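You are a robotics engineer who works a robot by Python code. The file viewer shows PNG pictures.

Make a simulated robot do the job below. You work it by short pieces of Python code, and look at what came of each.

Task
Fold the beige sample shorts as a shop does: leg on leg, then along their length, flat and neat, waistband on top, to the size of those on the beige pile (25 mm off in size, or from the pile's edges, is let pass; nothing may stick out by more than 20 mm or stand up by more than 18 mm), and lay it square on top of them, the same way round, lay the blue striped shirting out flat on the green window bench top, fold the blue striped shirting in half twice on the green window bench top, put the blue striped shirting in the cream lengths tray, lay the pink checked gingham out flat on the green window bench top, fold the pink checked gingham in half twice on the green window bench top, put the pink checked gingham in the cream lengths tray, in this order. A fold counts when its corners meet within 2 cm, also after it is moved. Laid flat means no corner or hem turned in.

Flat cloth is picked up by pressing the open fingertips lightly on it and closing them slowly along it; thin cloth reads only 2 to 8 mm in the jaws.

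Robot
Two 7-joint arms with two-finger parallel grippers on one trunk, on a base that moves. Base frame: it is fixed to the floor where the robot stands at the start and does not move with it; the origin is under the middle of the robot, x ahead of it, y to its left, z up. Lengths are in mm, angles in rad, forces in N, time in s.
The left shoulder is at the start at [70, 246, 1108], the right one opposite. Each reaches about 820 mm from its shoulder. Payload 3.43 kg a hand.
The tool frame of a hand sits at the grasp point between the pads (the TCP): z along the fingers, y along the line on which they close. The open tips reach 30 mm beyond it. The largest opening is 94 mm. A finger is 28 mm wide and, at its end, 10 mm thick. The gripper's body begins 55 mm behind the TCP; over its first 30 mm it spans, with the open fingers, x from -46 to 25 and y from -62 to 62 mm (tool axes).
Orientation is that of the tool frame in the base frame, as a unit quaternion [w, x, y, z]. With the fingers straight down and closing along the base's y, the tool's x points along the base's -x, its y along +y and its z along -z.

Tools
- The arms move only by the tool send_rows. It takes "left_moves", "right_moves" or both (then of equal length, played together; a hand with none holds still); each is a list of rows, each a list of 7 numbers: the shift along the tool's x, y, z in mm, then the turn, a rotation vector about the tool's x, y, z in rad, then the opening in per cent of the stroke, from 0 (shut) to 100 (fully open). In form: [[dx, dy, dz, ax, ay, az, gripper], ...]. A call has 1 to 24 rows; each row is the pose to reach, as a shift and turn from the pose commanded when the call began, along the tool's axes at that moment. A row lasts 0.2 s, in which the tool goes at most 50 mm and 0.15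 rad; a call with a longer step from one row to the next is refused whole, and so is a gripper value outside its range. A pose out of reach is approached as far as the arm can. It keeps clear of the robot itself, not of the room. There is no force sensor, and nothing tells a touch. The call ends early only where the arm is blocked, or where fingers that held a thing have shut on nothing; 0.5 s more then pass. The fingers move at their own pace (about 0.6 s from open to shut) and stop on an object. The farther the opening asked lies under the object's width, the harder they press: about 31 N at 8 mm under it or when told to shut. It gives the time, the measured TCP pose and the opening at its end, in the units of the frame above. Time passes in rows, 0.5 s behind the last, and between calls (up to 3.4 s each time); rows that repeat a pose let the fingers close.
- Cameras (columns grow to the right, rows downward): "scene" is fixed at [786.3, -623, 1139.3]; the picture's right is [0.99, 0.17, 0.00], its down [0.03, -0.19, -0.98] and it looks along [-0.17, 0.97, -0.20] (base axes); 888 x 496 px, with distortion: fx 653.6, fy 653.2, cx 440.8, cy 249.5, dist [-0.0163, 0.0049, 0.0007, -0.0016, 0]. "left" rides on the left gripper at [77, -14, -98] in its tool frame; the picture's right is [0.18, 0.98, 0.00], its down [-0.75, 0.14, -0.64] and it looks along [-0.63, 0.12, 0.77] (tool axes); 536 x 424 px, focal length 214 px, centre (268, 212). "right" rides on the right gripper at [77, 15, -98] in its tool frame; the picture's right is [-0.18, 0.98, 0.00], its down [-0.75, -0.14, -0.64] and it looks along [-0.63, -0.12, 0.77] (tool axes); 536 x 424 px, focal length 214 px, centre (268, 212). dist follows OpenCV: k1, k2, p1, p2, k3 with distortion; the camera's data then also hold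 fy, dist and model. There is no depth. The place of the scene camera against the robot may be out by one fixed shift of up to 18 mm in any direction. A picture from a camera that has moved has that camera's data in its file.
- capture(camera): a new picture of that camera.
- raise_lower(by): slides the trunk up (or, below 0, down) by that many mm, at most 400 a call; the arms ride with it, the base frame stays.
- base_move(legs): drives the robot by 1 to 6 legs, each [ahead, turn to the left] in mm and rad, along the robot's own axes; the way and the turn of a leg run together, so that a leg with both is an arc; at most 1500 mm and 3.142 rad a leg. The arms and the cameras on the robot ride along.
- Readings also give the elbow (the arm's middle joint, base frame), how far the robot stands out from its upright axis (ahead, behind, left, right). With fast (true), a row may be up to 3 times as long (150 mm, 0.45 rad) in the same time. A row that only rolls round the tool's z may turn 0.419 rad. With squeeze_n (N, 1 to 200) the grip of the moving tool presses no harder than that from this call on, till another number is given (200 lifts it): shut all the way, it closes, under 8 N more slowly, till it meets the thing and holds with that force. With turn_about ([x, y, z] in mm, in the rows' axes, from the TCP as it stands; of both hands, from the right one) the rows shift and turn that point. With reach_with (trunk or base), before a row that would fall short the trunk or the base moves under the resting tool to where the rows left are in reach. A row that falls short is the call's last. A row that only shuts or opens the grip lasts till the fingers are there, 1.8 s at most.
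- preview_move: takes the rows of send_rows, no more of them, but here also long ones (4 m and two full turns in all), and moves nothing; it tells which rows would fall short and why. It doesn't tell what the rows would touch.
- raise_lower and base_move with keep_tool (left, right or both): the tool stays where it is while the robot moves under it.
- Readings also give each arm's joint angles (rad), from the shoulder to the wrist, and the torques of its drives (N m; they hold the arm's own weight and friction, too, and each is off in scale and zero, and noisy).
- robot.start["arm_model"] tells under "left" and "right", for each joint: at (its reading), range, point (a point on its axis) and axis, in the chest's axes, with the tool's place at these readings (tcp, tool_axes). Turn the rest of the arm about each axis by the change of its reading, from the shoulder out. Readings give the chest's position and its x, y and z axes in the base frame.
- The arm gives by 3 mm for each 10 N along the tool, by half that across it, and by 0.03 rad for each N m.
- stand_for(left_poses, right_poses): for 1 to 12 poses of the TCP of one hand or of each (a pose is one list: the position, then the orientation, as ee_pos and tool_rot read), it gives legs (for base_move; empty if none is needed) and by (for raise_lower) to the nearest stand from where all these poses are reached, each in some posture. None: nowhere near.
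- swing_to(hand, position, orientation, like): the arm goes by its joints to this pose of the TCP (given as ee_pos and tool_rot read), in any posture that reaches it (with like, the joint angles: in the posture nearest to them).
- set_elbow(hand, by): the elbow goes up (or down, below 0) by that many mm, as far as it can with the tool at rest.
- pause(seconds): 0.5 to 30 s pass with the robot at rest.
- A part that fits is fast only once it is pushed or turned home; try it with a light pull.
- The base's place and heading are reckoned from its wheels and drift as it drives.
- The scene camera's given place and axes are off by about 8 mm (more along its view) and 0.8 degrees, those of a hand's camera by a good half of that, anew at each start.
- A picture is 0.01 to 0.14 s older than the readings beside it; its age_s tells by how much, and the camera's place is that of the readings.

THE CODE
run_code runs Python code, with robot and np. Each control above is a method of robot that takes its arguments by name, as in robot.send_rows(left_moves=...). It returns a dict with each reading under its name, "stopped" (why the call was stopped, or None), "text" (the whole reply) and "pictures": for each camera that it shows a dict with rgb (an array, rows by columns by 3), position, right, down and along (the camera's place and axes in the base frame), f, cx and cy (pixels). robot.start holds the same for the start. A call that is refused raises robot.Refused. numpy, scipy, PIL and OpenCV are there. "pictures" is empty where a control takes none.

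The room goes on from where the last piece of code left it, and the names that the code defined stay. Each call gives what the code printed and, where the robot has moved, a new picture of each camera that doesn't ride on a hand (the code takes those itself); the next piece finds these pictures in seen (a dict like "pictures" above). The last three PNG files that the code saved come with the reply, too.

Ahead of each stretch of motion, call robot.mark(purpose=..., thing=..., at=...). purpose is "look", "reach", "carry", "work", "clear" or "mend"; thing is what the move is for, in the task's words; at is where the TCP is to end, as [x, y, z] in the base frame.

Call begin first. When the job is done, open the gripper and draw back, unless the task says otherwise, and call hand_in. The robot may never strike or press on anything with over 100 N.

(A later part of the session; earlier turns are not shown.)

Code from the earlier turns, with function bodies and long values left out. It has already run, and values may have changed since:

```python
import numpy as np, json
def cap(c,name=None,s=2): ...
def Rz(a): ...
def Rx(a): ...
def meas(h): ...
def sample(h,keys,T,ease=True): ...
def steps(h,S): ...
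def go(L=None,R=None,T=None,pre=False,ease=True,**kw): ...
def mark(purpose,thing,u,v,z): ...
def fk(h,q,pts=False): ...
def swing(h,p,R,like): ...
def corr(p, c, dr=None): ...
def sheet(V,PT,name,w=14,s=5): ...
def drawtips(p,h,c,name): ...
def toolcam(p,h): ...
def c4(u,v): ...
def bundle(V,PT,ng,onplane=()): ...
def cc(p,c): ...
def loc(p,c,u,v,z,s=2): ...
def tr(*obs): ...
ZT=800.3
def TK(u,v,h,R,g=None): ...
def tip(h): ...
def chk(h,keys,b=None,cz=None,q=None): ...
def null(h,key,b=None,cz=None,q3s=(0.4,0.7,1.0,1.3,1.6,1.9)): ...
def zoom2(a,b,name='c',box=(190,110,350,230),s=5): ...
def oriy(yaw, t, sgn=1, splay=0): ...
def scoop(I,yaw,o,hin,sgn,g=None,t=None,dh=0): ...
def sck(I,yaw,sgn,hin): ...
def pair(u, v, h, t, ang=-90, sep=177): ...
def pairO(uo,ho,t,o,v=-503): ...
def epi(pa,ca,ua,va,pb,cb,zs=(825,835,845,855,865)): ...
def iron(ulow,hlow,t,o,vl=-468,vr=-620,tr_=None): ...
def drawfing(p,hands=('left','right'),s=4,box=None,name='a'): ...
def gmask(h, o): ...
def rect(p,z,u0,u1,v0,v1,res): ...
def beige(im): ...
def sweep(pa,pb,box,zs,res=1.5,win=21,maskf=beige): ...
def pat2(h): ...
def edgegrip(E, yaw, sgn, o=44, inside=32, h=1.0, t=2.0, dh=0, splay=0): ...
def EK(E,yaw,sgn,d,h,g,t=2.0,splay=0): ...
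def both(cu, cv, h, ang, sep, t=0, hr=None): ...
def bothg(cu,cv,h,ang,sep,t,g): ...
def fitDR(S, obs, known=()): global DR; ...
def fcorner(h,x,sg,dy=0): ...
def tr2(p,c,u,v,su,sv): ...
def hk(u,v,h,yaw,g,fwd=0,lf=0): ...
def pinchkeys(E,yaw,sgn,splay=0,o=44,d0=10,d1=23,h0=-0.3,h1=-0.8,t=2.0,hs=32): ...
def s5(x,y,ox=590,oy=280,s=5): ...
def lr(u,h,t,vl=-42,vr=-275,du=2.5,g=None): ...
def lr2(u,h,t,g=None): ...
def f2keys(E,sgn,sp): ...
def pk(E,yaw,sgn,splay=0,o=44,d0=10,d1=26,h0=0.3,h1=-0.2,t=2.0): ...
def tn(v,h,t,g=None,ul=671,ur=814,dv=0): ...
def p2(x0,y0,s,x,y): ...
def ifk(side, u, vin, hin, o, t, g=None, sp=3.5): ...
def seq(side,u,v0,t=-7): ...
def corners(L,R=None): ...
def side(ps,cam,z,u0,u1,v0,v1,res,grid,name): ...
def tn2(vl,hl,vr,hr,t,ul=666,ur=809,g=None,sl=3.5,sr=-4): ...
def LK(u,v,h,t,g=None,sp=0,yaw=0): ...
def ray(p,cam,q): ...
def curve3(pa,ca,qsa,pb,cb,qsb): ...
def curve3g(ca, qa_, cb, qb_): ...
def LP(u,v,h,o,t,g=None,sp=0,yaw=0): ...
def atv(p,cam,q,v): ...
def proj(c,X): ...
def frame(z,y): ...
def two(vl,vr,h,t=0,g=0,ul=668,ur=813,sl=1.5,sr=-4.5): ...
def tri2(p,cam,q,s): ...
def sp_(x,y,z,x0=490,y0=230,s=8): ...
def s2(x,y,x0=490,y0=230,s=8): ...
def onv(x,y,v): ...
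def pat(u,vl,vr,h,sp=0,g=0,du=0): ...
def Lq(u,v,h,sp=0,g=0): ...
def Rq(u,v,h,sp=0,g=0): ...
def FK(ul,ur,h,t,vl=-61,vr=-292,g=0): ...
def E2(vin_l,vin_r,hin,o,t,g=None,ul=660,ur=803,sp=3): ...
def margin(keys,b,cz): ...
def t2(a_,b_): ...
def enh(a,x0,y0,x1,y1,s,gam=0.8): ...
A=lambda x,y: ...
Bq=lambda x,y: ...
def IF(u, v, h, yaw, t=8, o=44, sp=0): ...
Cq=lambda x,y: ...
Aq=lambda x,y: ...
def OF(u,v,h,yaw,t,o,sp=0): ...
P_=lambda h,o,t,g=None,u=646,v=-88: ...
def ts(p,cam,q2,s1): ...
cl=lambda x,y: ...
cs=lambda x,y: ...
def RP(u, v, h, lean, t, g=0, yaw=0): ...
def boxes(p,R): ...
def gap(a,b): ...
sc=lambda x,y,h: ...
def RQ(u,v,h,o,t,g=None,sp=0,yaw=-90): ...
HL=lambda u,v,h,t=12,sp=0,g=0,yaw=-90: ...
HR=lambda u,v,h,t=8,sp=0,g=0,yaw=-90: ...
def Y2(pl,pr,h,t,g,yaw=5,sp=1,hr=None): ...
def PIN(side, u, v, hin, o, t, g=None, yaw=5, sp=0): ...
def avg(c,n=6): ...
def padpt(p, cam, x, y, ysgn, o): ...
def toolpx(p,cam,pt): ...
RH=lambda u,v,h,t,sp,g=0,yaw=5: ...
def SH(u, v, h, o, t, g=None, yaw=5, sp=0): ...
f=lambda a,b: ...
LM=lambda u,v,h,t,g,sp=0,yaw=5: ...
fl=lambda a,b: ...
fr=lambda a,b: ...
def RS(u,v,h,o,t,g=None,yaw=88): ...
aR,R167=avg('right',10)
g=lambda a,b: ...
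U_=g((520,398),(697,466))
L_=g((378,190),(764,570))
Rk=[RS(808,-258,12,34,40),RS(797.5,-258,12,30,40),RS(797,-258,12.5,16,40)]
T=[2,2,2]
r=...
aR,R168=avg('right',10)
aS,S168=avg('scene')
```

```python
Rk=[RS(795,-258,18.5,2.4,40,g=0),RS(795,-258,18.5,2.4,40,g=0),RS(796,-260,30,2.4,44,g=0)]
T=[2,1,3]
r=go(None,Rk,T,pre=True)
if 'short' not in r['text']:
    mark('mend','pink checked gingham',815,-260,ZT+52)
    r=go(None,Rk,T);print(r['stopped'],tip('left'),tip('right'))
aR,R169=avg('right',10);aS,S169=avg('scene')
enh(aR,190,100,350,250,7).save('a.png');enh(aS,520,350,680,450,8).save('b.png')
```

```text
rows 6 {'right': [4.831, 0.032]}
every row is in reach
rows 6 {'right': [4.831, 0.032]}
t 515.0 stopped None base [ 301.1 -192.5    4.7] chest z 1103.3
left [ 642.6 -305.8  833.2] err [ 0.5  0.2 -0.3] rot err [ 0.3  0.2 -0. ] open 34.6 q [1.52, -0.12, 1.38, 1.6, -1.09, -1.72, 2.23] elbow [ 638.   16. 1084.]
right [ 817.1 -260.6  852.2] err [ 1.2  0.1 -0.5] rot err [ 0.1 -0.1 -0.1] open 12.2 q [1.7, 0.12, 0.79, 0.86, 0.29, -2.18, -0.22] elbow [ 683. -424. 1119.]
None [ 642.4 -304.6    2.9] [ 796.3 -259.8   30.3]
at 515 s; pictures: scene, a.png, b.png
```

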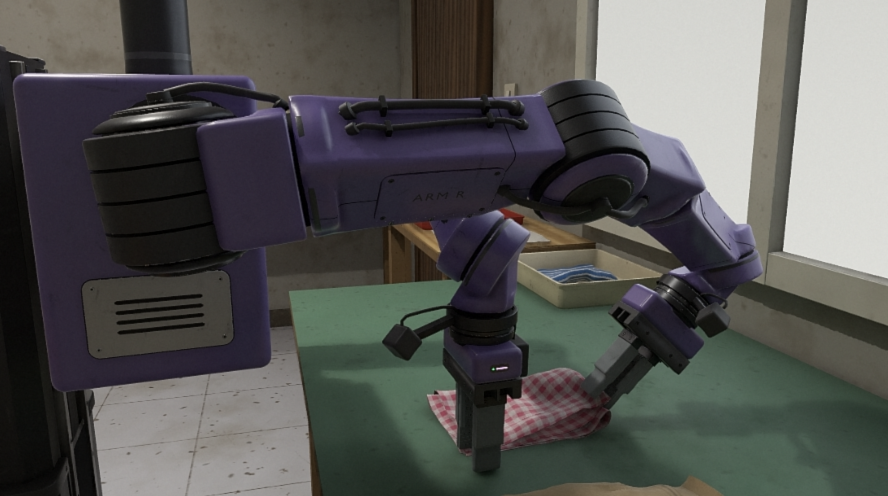

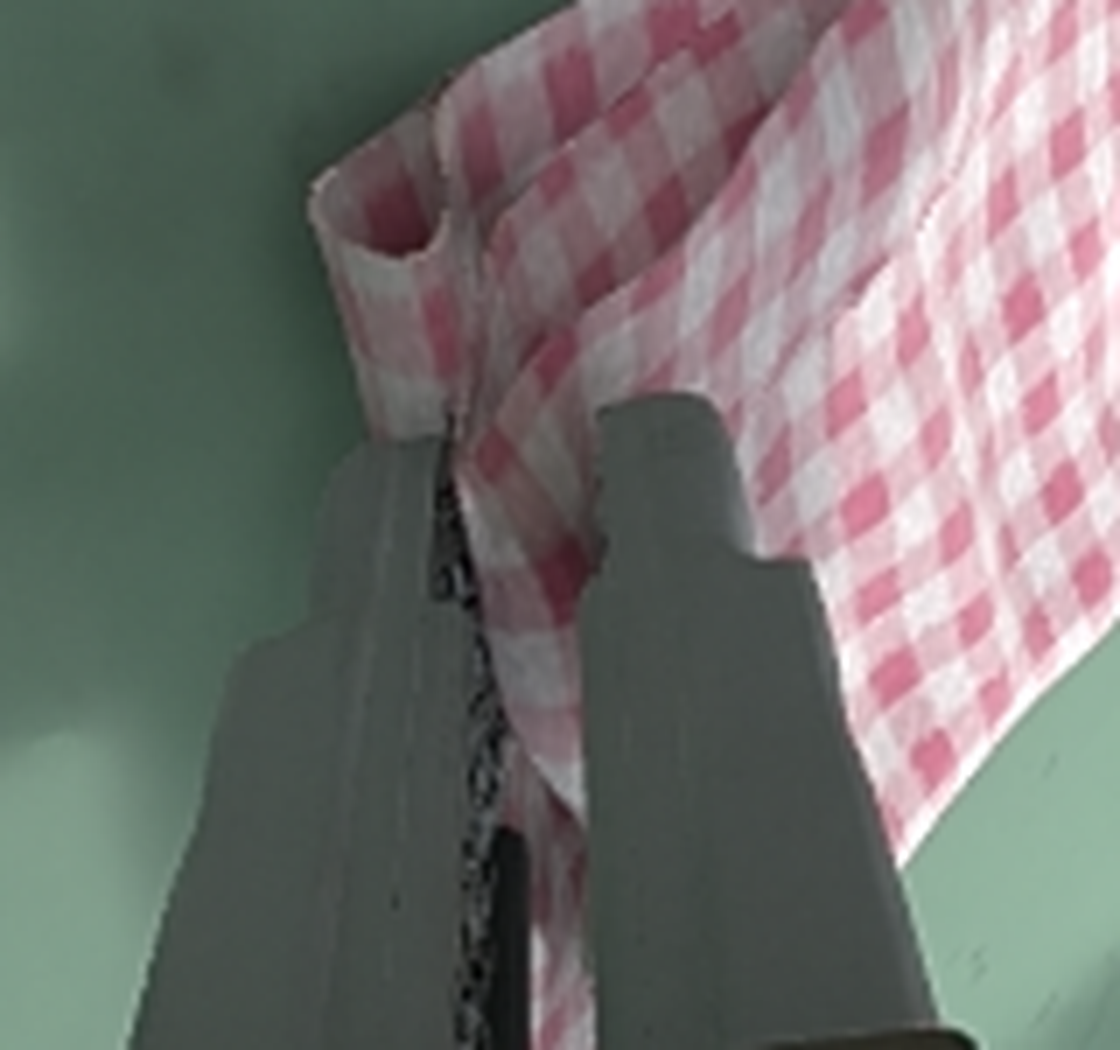

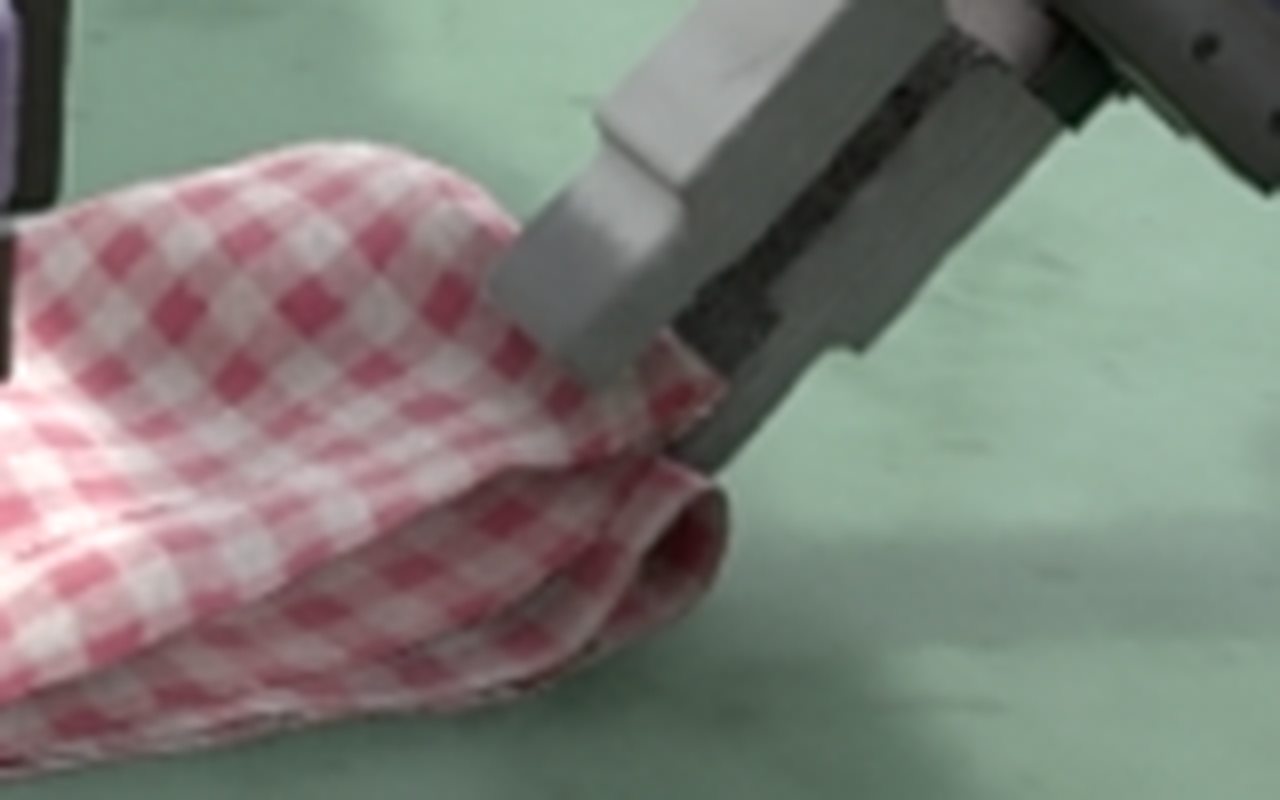

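```python
P,R_=meas('right');tp=tip('right');y=Rz(88)@Rx(44)@np.array([0,1.,0]);foot=tp-6.1*y;print(foot)
Rk=[RS(800,-260,26.5,22,44)]
T=[3]
r=go(None,Rk,T,pre=True)
if 'short' not in r['text']:
    r=go(None,Rk,T);print(r['stopped'],tip('left'),tip('right'))
aR,R170=avg('right',10);aS,S170=avg('scene')
enh(aR,190,100,350,250,7).save('a.png');enh(aS,520,350,680,450,8).save('b.png')
```

```text
[ 800.68529975 -259.95313804   26.06258394]
rows 3 {'right': [1.834, 0.0]}
every row is in reach
rows 3 {'right': [1.834, 0.0]}
t 516.1 stopped None base [ 301.1 -192.5    4.7] chest z 1103.3
left [ 642.7 -305.8  833.1] err [ 0.6  0.2 -0.4] rot err [ 0.3  0.3 -0. ] open 34.6 q [1.52, -0.12, 1.38, 1.6, -1.09, -1.72, 2.23] elbow [ 638.   16. 1084.]
right [ 813.3 -260.6  855.3] err [ 0.4 -0.1 -0.7] rot err [0.2 0.1 0.1] open 22.1 q [1.71, 0.14, 0.79, 0.89, 0.28, -2.17, -0.22] elbow [ 682. -428. 1124.]
None [ 642.4 -304.6    2.8] [ 792.4 -259.8   33.5]
at 516 s; pictures: scene, a.png, b.png
```

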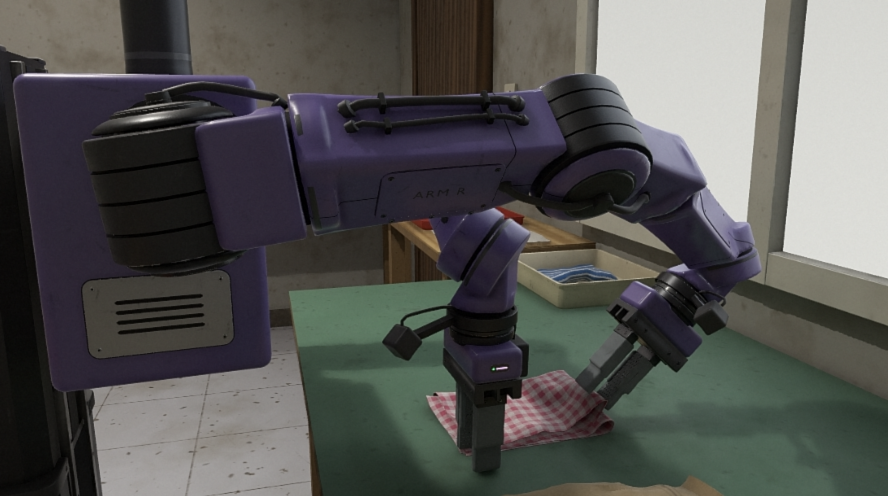

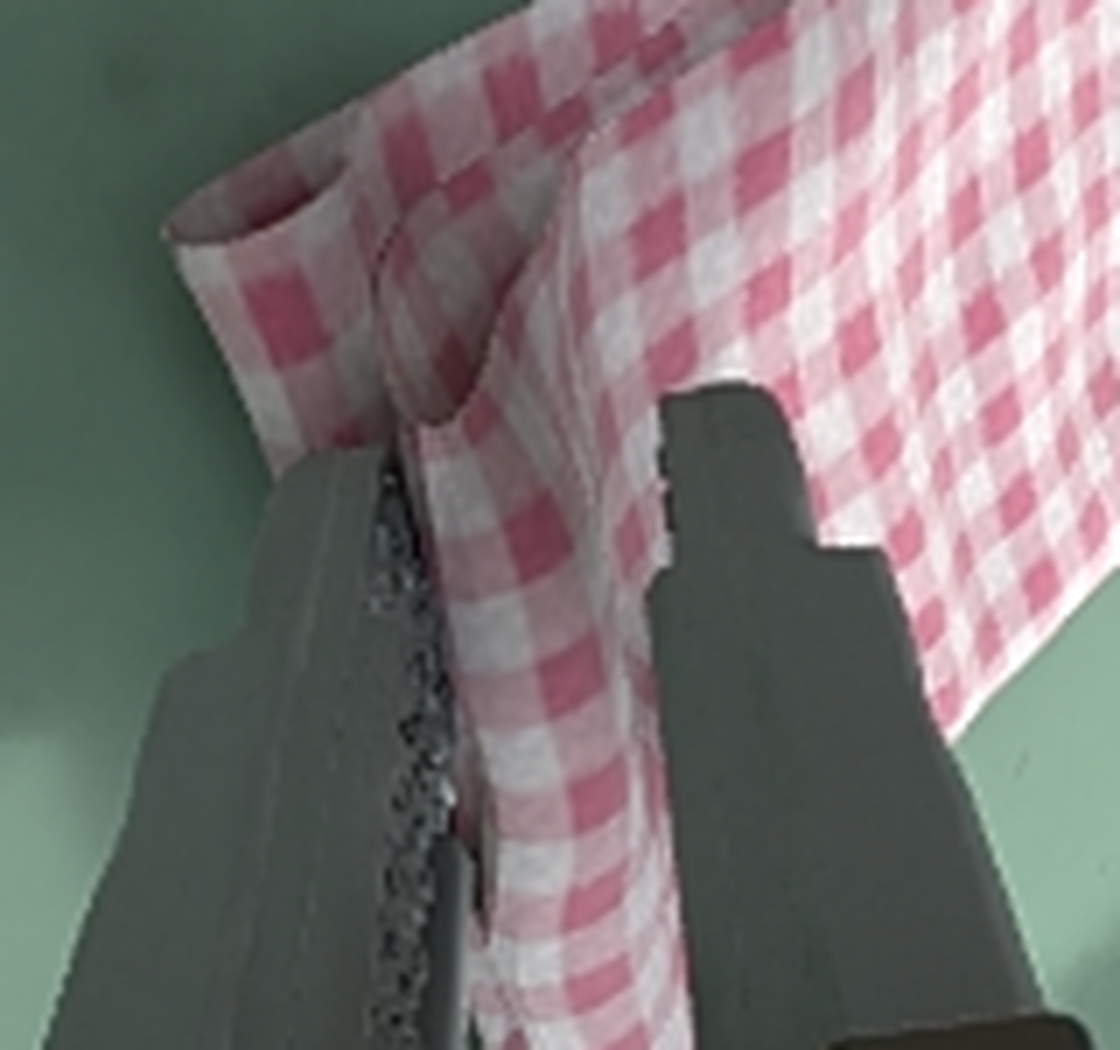

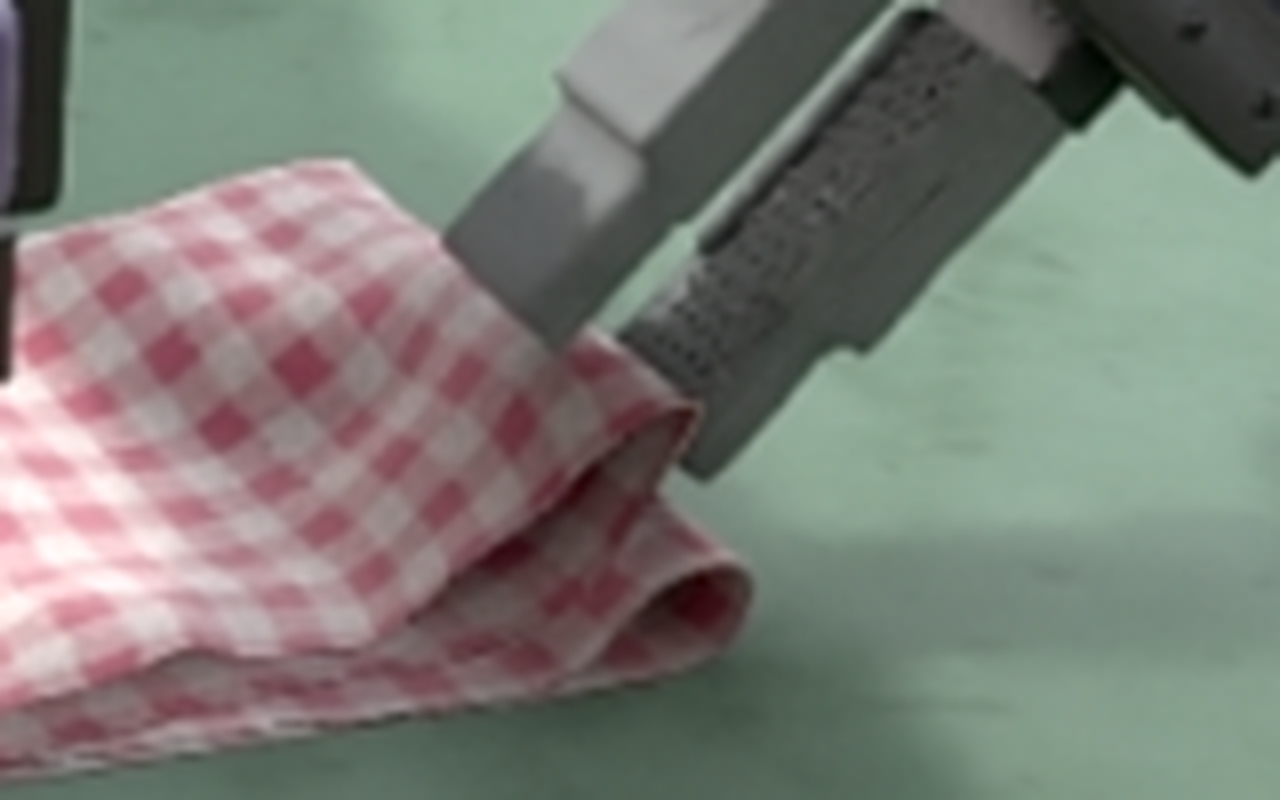

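```python
g=lambda a,b:ts(R170,'right',p2(190,100,7,*a),(520+b[0]/8-.5,350+b[1]/8-.5))
U_=g((415,425),(700,408));L_=g((165,235),(750,578));print(U_,L_)
Rk=[RS(794.5,-259,21.5,20,44),RS(791.5,-259,24.5,11,44),RS(791.5,-259,24.5,2.4,44,g=0),RS(791.5,-259,24.5,2.4,44,g=0)]
Rk[1]=RS(793.5,-259,22,13,44);Rk[2]=RS(790.5,-259,25,2.4,44,g=0);Rk[3]=Rk[2]
T=[2,1,2,1]
r=go(None,Rk,T,pre=True)
if 'short' not in r['text']:
    r=go(None,Rk,T);print(r['stopped'],tip('left'),tip('right'))
aR,R171=avg('right',10);aS,S171=avg('scene')
enh(aR,190,100,350,250,7).save('a.png');enh(aS,520,350,680,450,8).save('b.png')
```

```text
(array([ 804.3, -279.4,   35. ]), [1.2, 1.2]) (array([ 807. , -292.3,   13.7]), [0.1, 0.1])
rows 6 {'right': [3.902, 0.0]}
every row is in reach
rows 6 {'right': [3.902, 0.0]}
t 518.0 stopped None base [ 301.1 -192.5    4.7] chest z 1103.3
left [ 642.7 -305.8  833.1] err [ 0.6  0.2 -0.4] rot err [ 0.3  0.3 -0. ] open 34.6 q [1.52, -0.12, 1.38, 1.6, -1.09, -1.72, 2.23] elbow [ 638.   16. 1084.]
right [ 810.3 -259.9  847.2] err [-0.2 -0.2 -0.5] rot err [0.1 0.  0. ] open 10.8 q [1.7, 0.14, 0.79, 0.9, 0.26, -2.14, -0.24] elbow [ 682. -428. 1121.]
None [ 642.4 -304.6    2.8] [ 789.5 -259.1   25.3]
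at 518 s; pictures: scene, a.png, b.png
```

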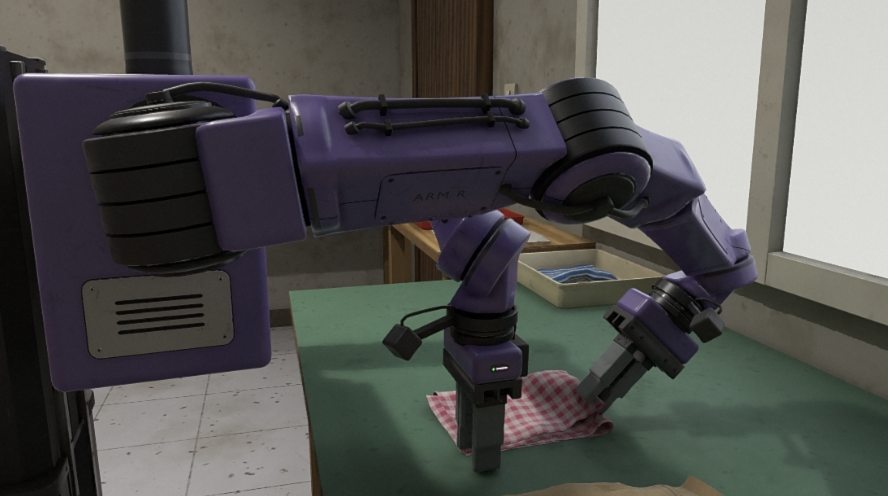

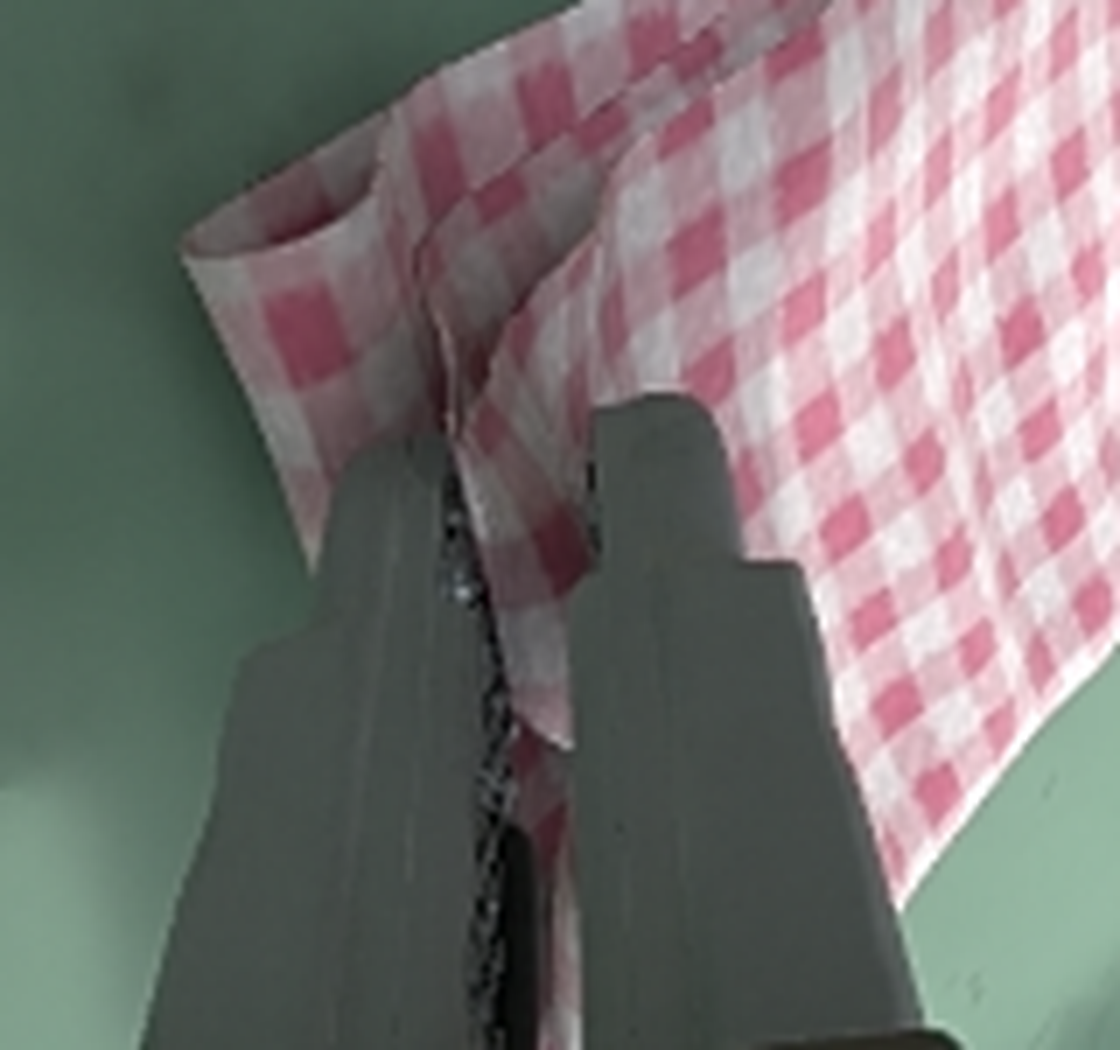

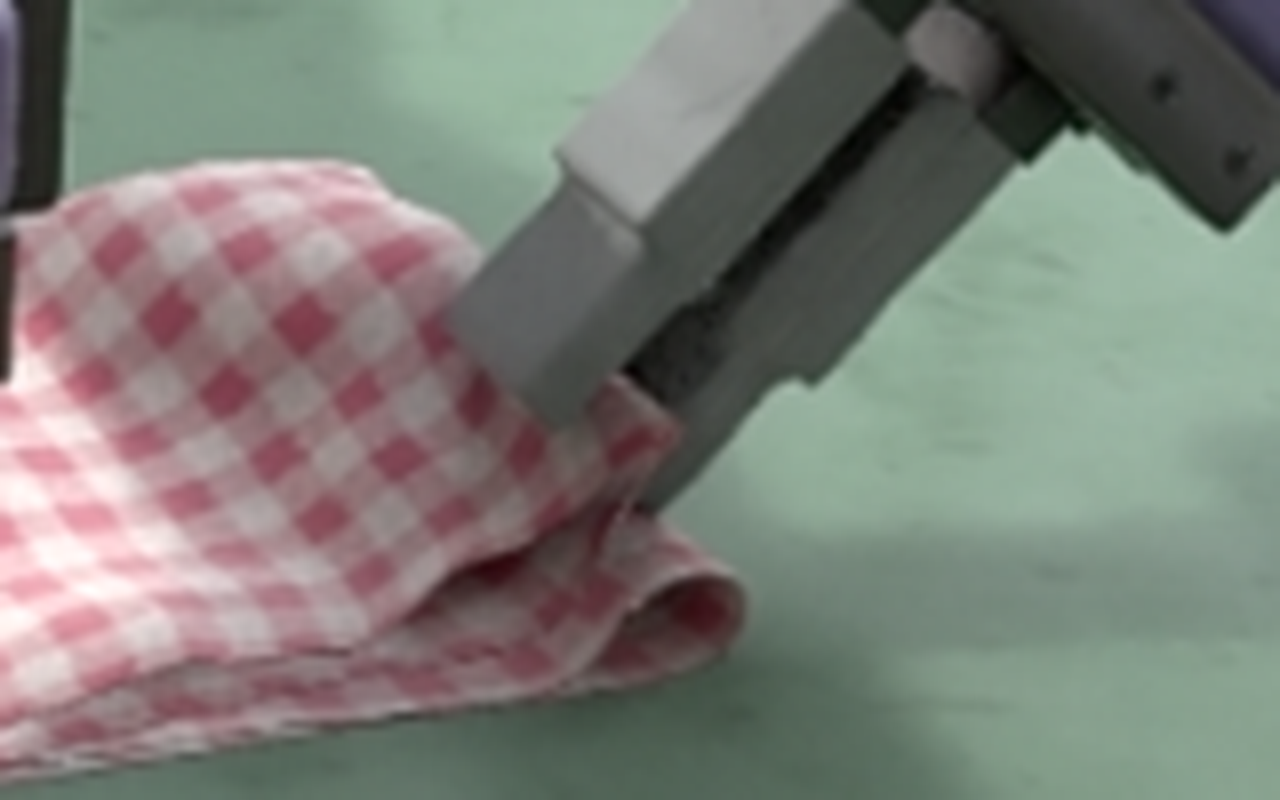

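```python
Rk=[RS(792,-262,31,2.4,44,g=0),RS(793.5,-272,29,2.4,44,g=0)]
T=[2,3]
r=go(None,Rk,T,pre=True)
if 'short' not in r['text']:
    mark('mend','pink checked gingham',814,-273,ZT+51)
    r=go(None,Rk,T);print(r['stopped'],tip('left'),tip('right'))
aR,R172=avg('right',10);aS,S172=avg('scene');aL,L172=avg('left',6)
enh(aR,190,100,350,250,7).save('a.png');enh(aS,520,350,680,450,8).save('b.png');enh(aL,230,120,480,280,5).save('c.png')
```

```text
rows 5 {'right': [4.204, 0.0]}
every row is in reach
rows 5 {'right': [4.204, 0.0]}
t 519.5 stopped None base [ 301.1 -192.5    4.7] chest z 1103.3
left [ 642.7 -305.8  833.1] err [ 0.6  0.2 -0.4] rot err [ 0.3  0.2 -0. ] open 34.6 q [1.52, -0.12, 1.38, 1.6, -1.09, -1.72, 2.23] elbow [ 638.   16. 1084.]
right [ 814.1 -272.6  850.8] err [ 0.6  0.1 -0.9] rot err [0.1 0.  0. ] open 10.8 q [1.71, 0.16, 0.78, 0.91, 0.26, -2.16, -0.24] elbow [ 682. -434. 1124.]
None [ 642.5 -304.6    2.8] [ 793.2 -271.8   28.9]
at 520 s; pictures: scene, a.png, b.png, c.png
```

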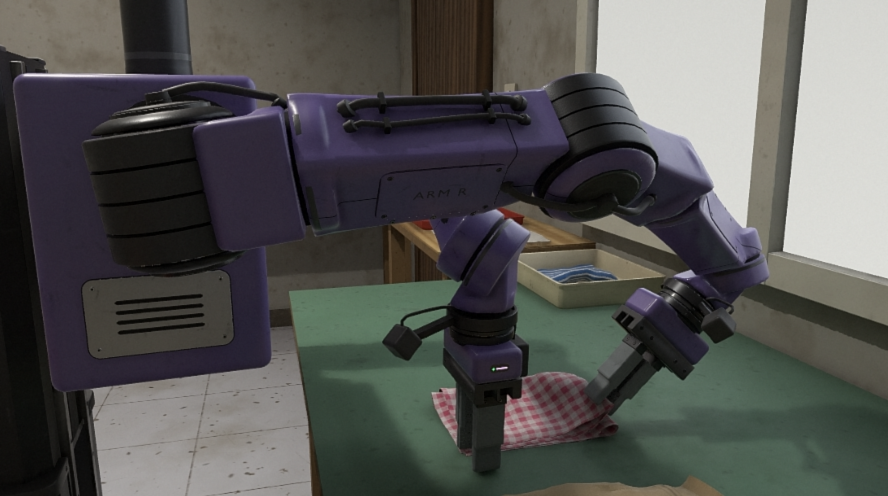

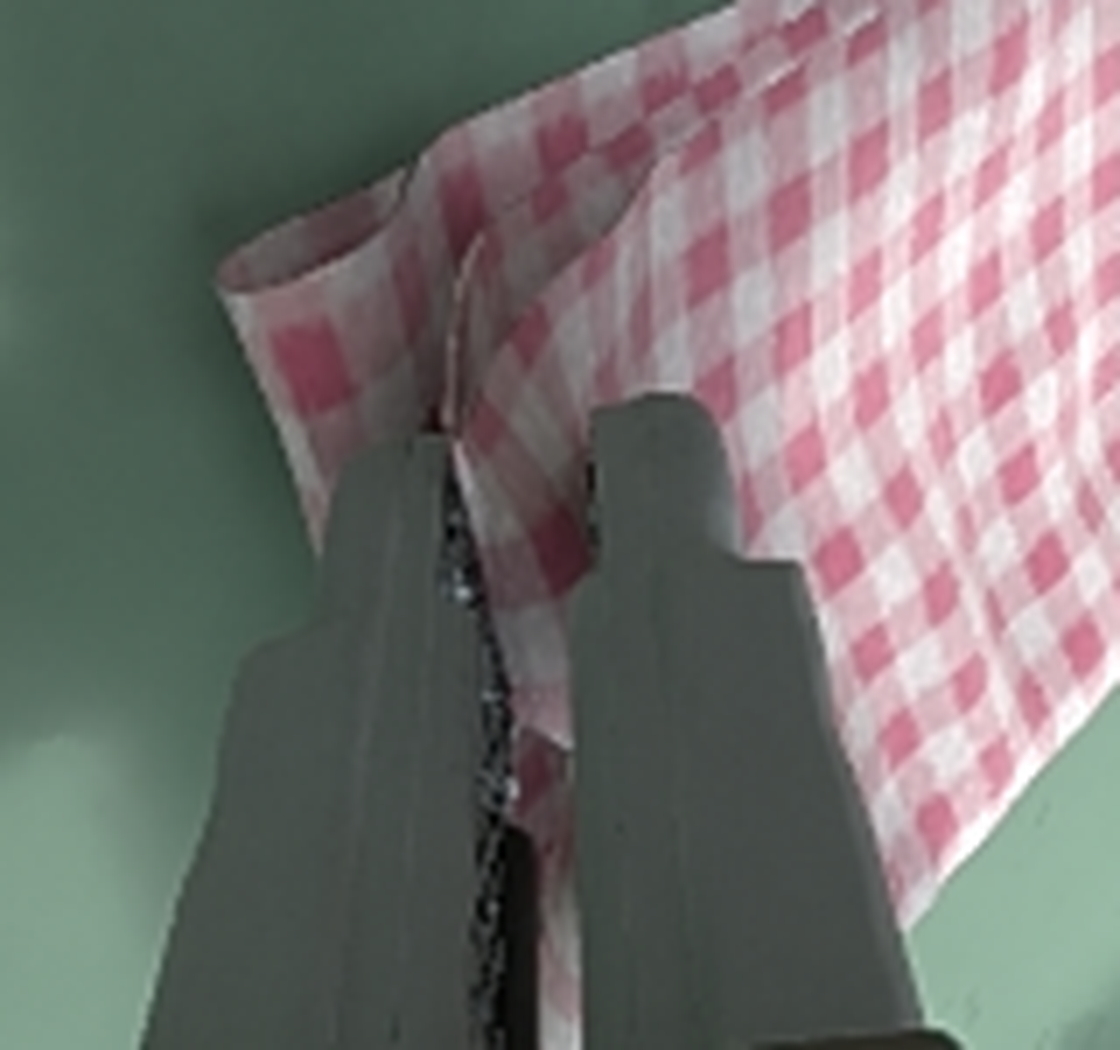

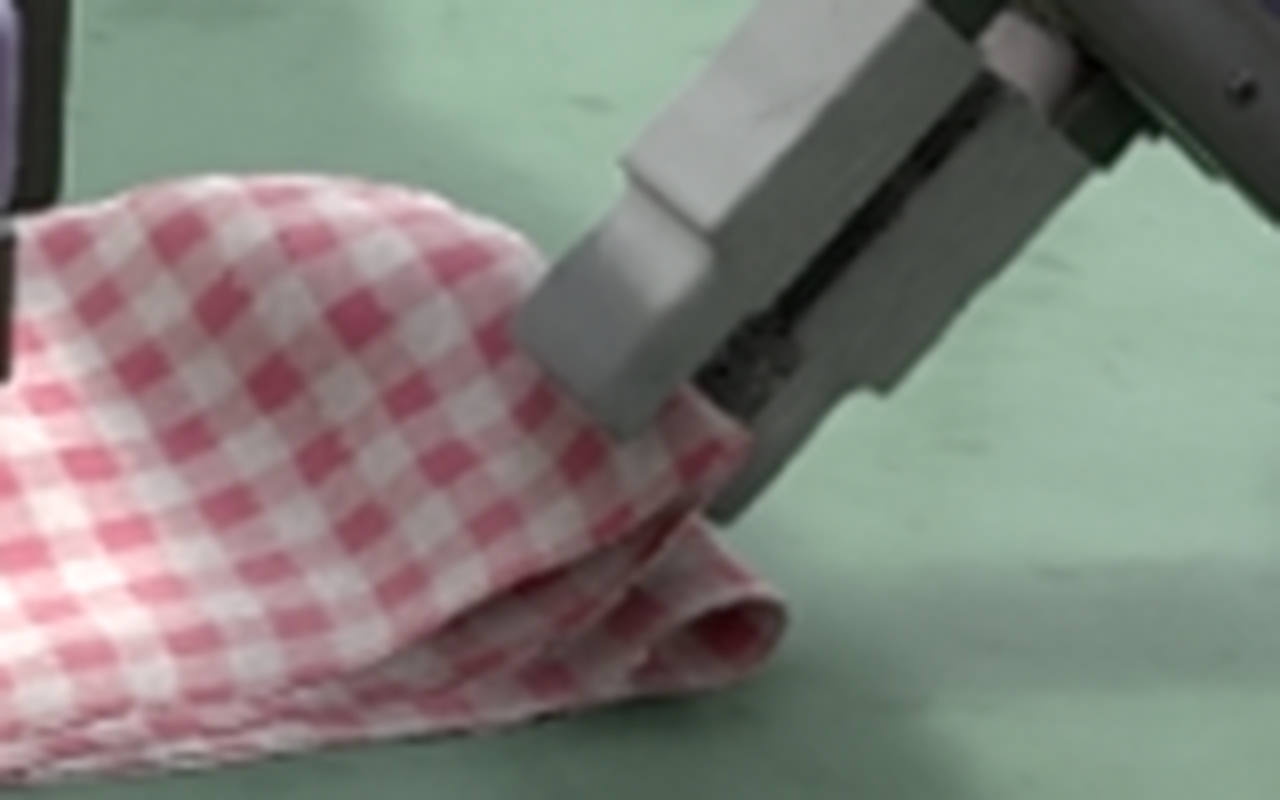

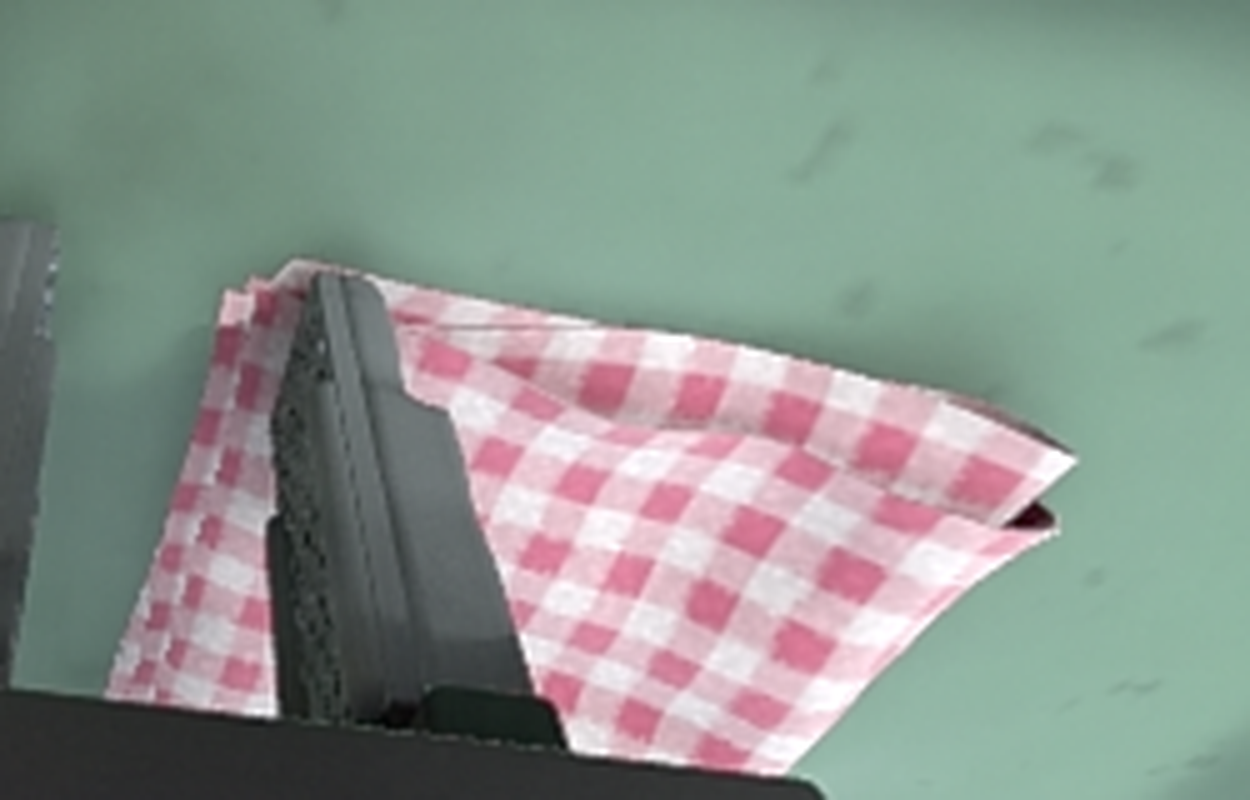

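```python
g=lambda a,b:ts(R172,'right',p2(190,100,7,*a),(520+b[0]/8-.5,350+b[1]/8-.5))
U_=g((455,440),(750,440));L_=g((220,283),(785,610));print(U_,L_)
g1=lambda a,b:ts(R171,'right',p2(190,100,7,*a),(520+b[0]/8-.5,350+b[1]/8-.5))
print(g1((455,440),(680,430)),g1((185,250),(742,590)))
cap('right','a');cap('left','b')
```

```text
(array([ 805.3, -291.7,   35.6]), [1.3, 1.3]) (array([ 807.2, -300.9,   13.3]), [0.6, 0.6])
(array([ 801.5, -279. ,   31.8]), [1.2, 1.2]) (array([ 806. , -292.1,   11.8]), [0.0, 0.0])
at 520 s; pictures: a.png, b.png
```

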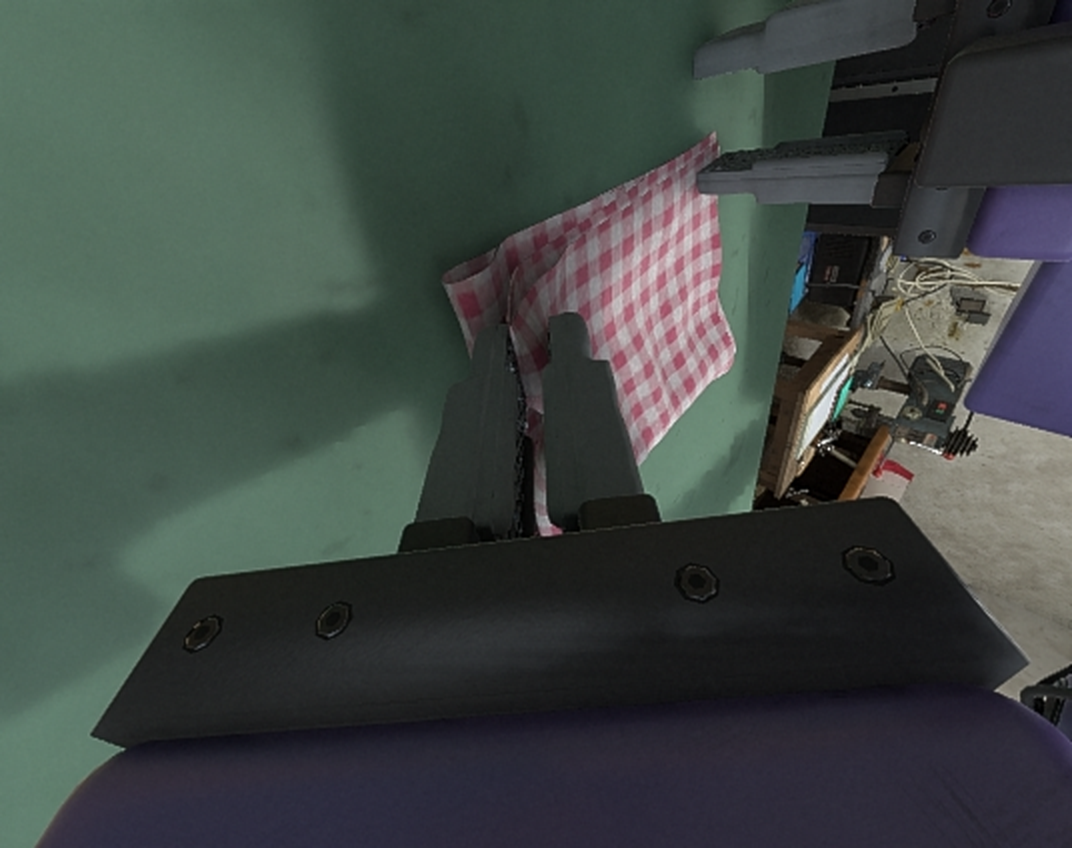

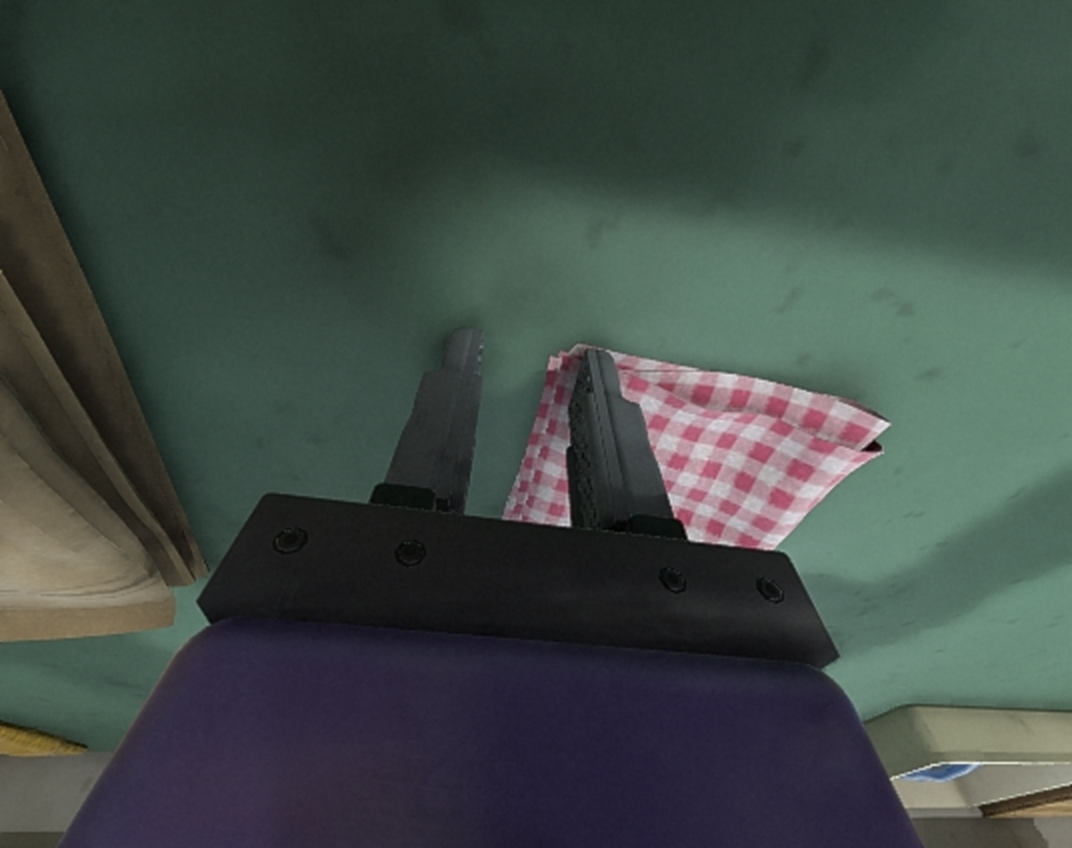

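```python
Rk=[RS(795,-280,25,2.4,44,g=0),RS(800,-280,20.5,22,44),RS(812,-280,18,28,44),RS(824,-280,20,30,42)]
T=[3,2,2,2]
r=go(None,Rk,T,pre=True)
if 'short' not in r['text']:
    mark('clear','pink checked gingham',833,-280,ZT+52)
    r=go(None,Rk,T);print(r['stopped'],tip('left'),tip('right'))
aR,R173=avg('right',10);aS,S173=avg('scene')
enh(aR,190,100,350,250,7).save('a.png');enh(aS,520,350,680,450,8).save('b.png')
```

```text
rows 9 {'right': [6.175, 0.019]}
every row is in reach
rows 9 {'right': [6.175, 0.019]}
t 521.9 stopped None base [ 301.1 -192.5    4.7] chest z 1103.3
left [ 642.7 -305.8  833.1] err [ 0.6  0.2 -0.4] rot err [ 0.3  0.2 -0. ] open 34.6 q [1.52, -0.12, 1.38, 1.6, -1.09, -1.72, 2.23] elbow [ 638.   16. 1084.]
right [ 833.5 -280.6  852. ] err [ 0.6 -0.3 -0.6] rot err [-0.2  0.1  0.2] open 31.1 q [1.69, 0.13, 0.77, 0.8, 0.28, -2.22, -0.25] elbow [ 683. -426. 1117.]
None [ 642.5 -304.6    2.8] [ 813.4 -280.1   29.5]
at 522 s; pictures: scene, a.png, b.png
```

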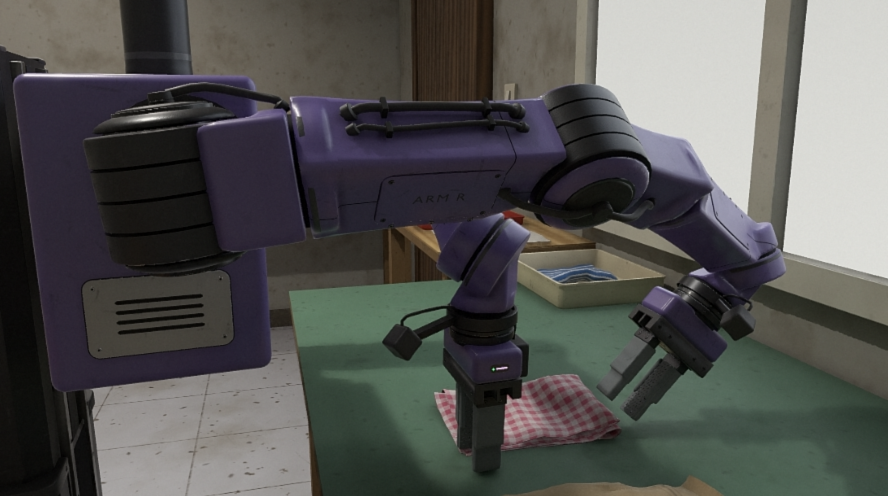

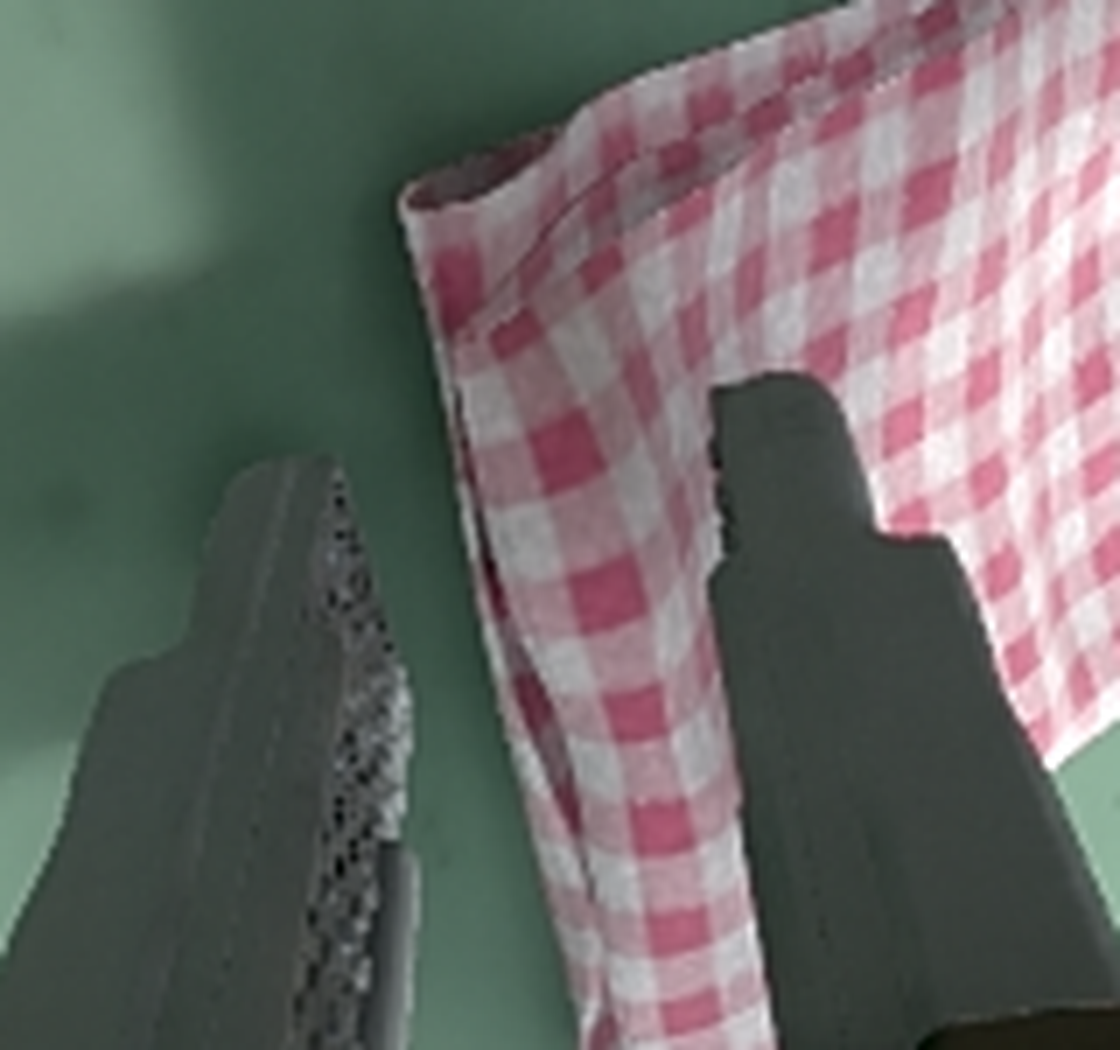

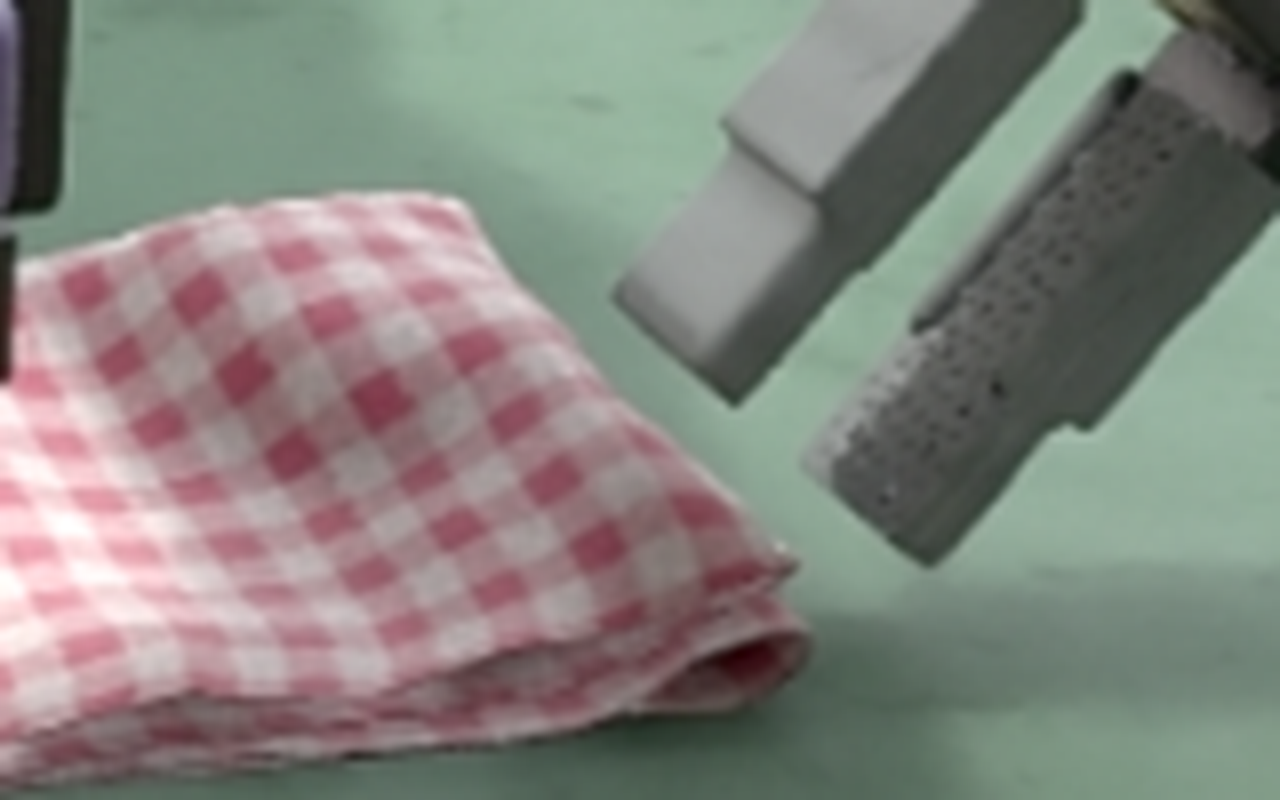

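```python
g=lambda a,b:ts(R173,'right',p2(190,100,7,*a),(520+b[0]/8-.5,350+b[1]/8-.5))
U_=g((452,348),(798,566));L_=g((400,200),(810,640));L2=g((470,205),(745,628));print(U_,L_,L2,np.linalg.norm(U_[0]-L_[0]),np.linalg.norm(U_[0]-L2[0]))
aL,L173=avg('left',6);cap('left','a');cap('right','b');enh(aS,410,350,640,470,6).save('c.png')
```

```text
(array([ 810.9, -296.6,   18. ]), [1.2, 1.2]) (array([ 807.6, -307.4,   11.9]), [0.5, 0.5]) (array([ 800.1, -303.7,   12.3]), [0.1, 0.1]) 12.835108102388492 14.125862805506731
at 522 s; pictures: a.png, b.png, c.png
```

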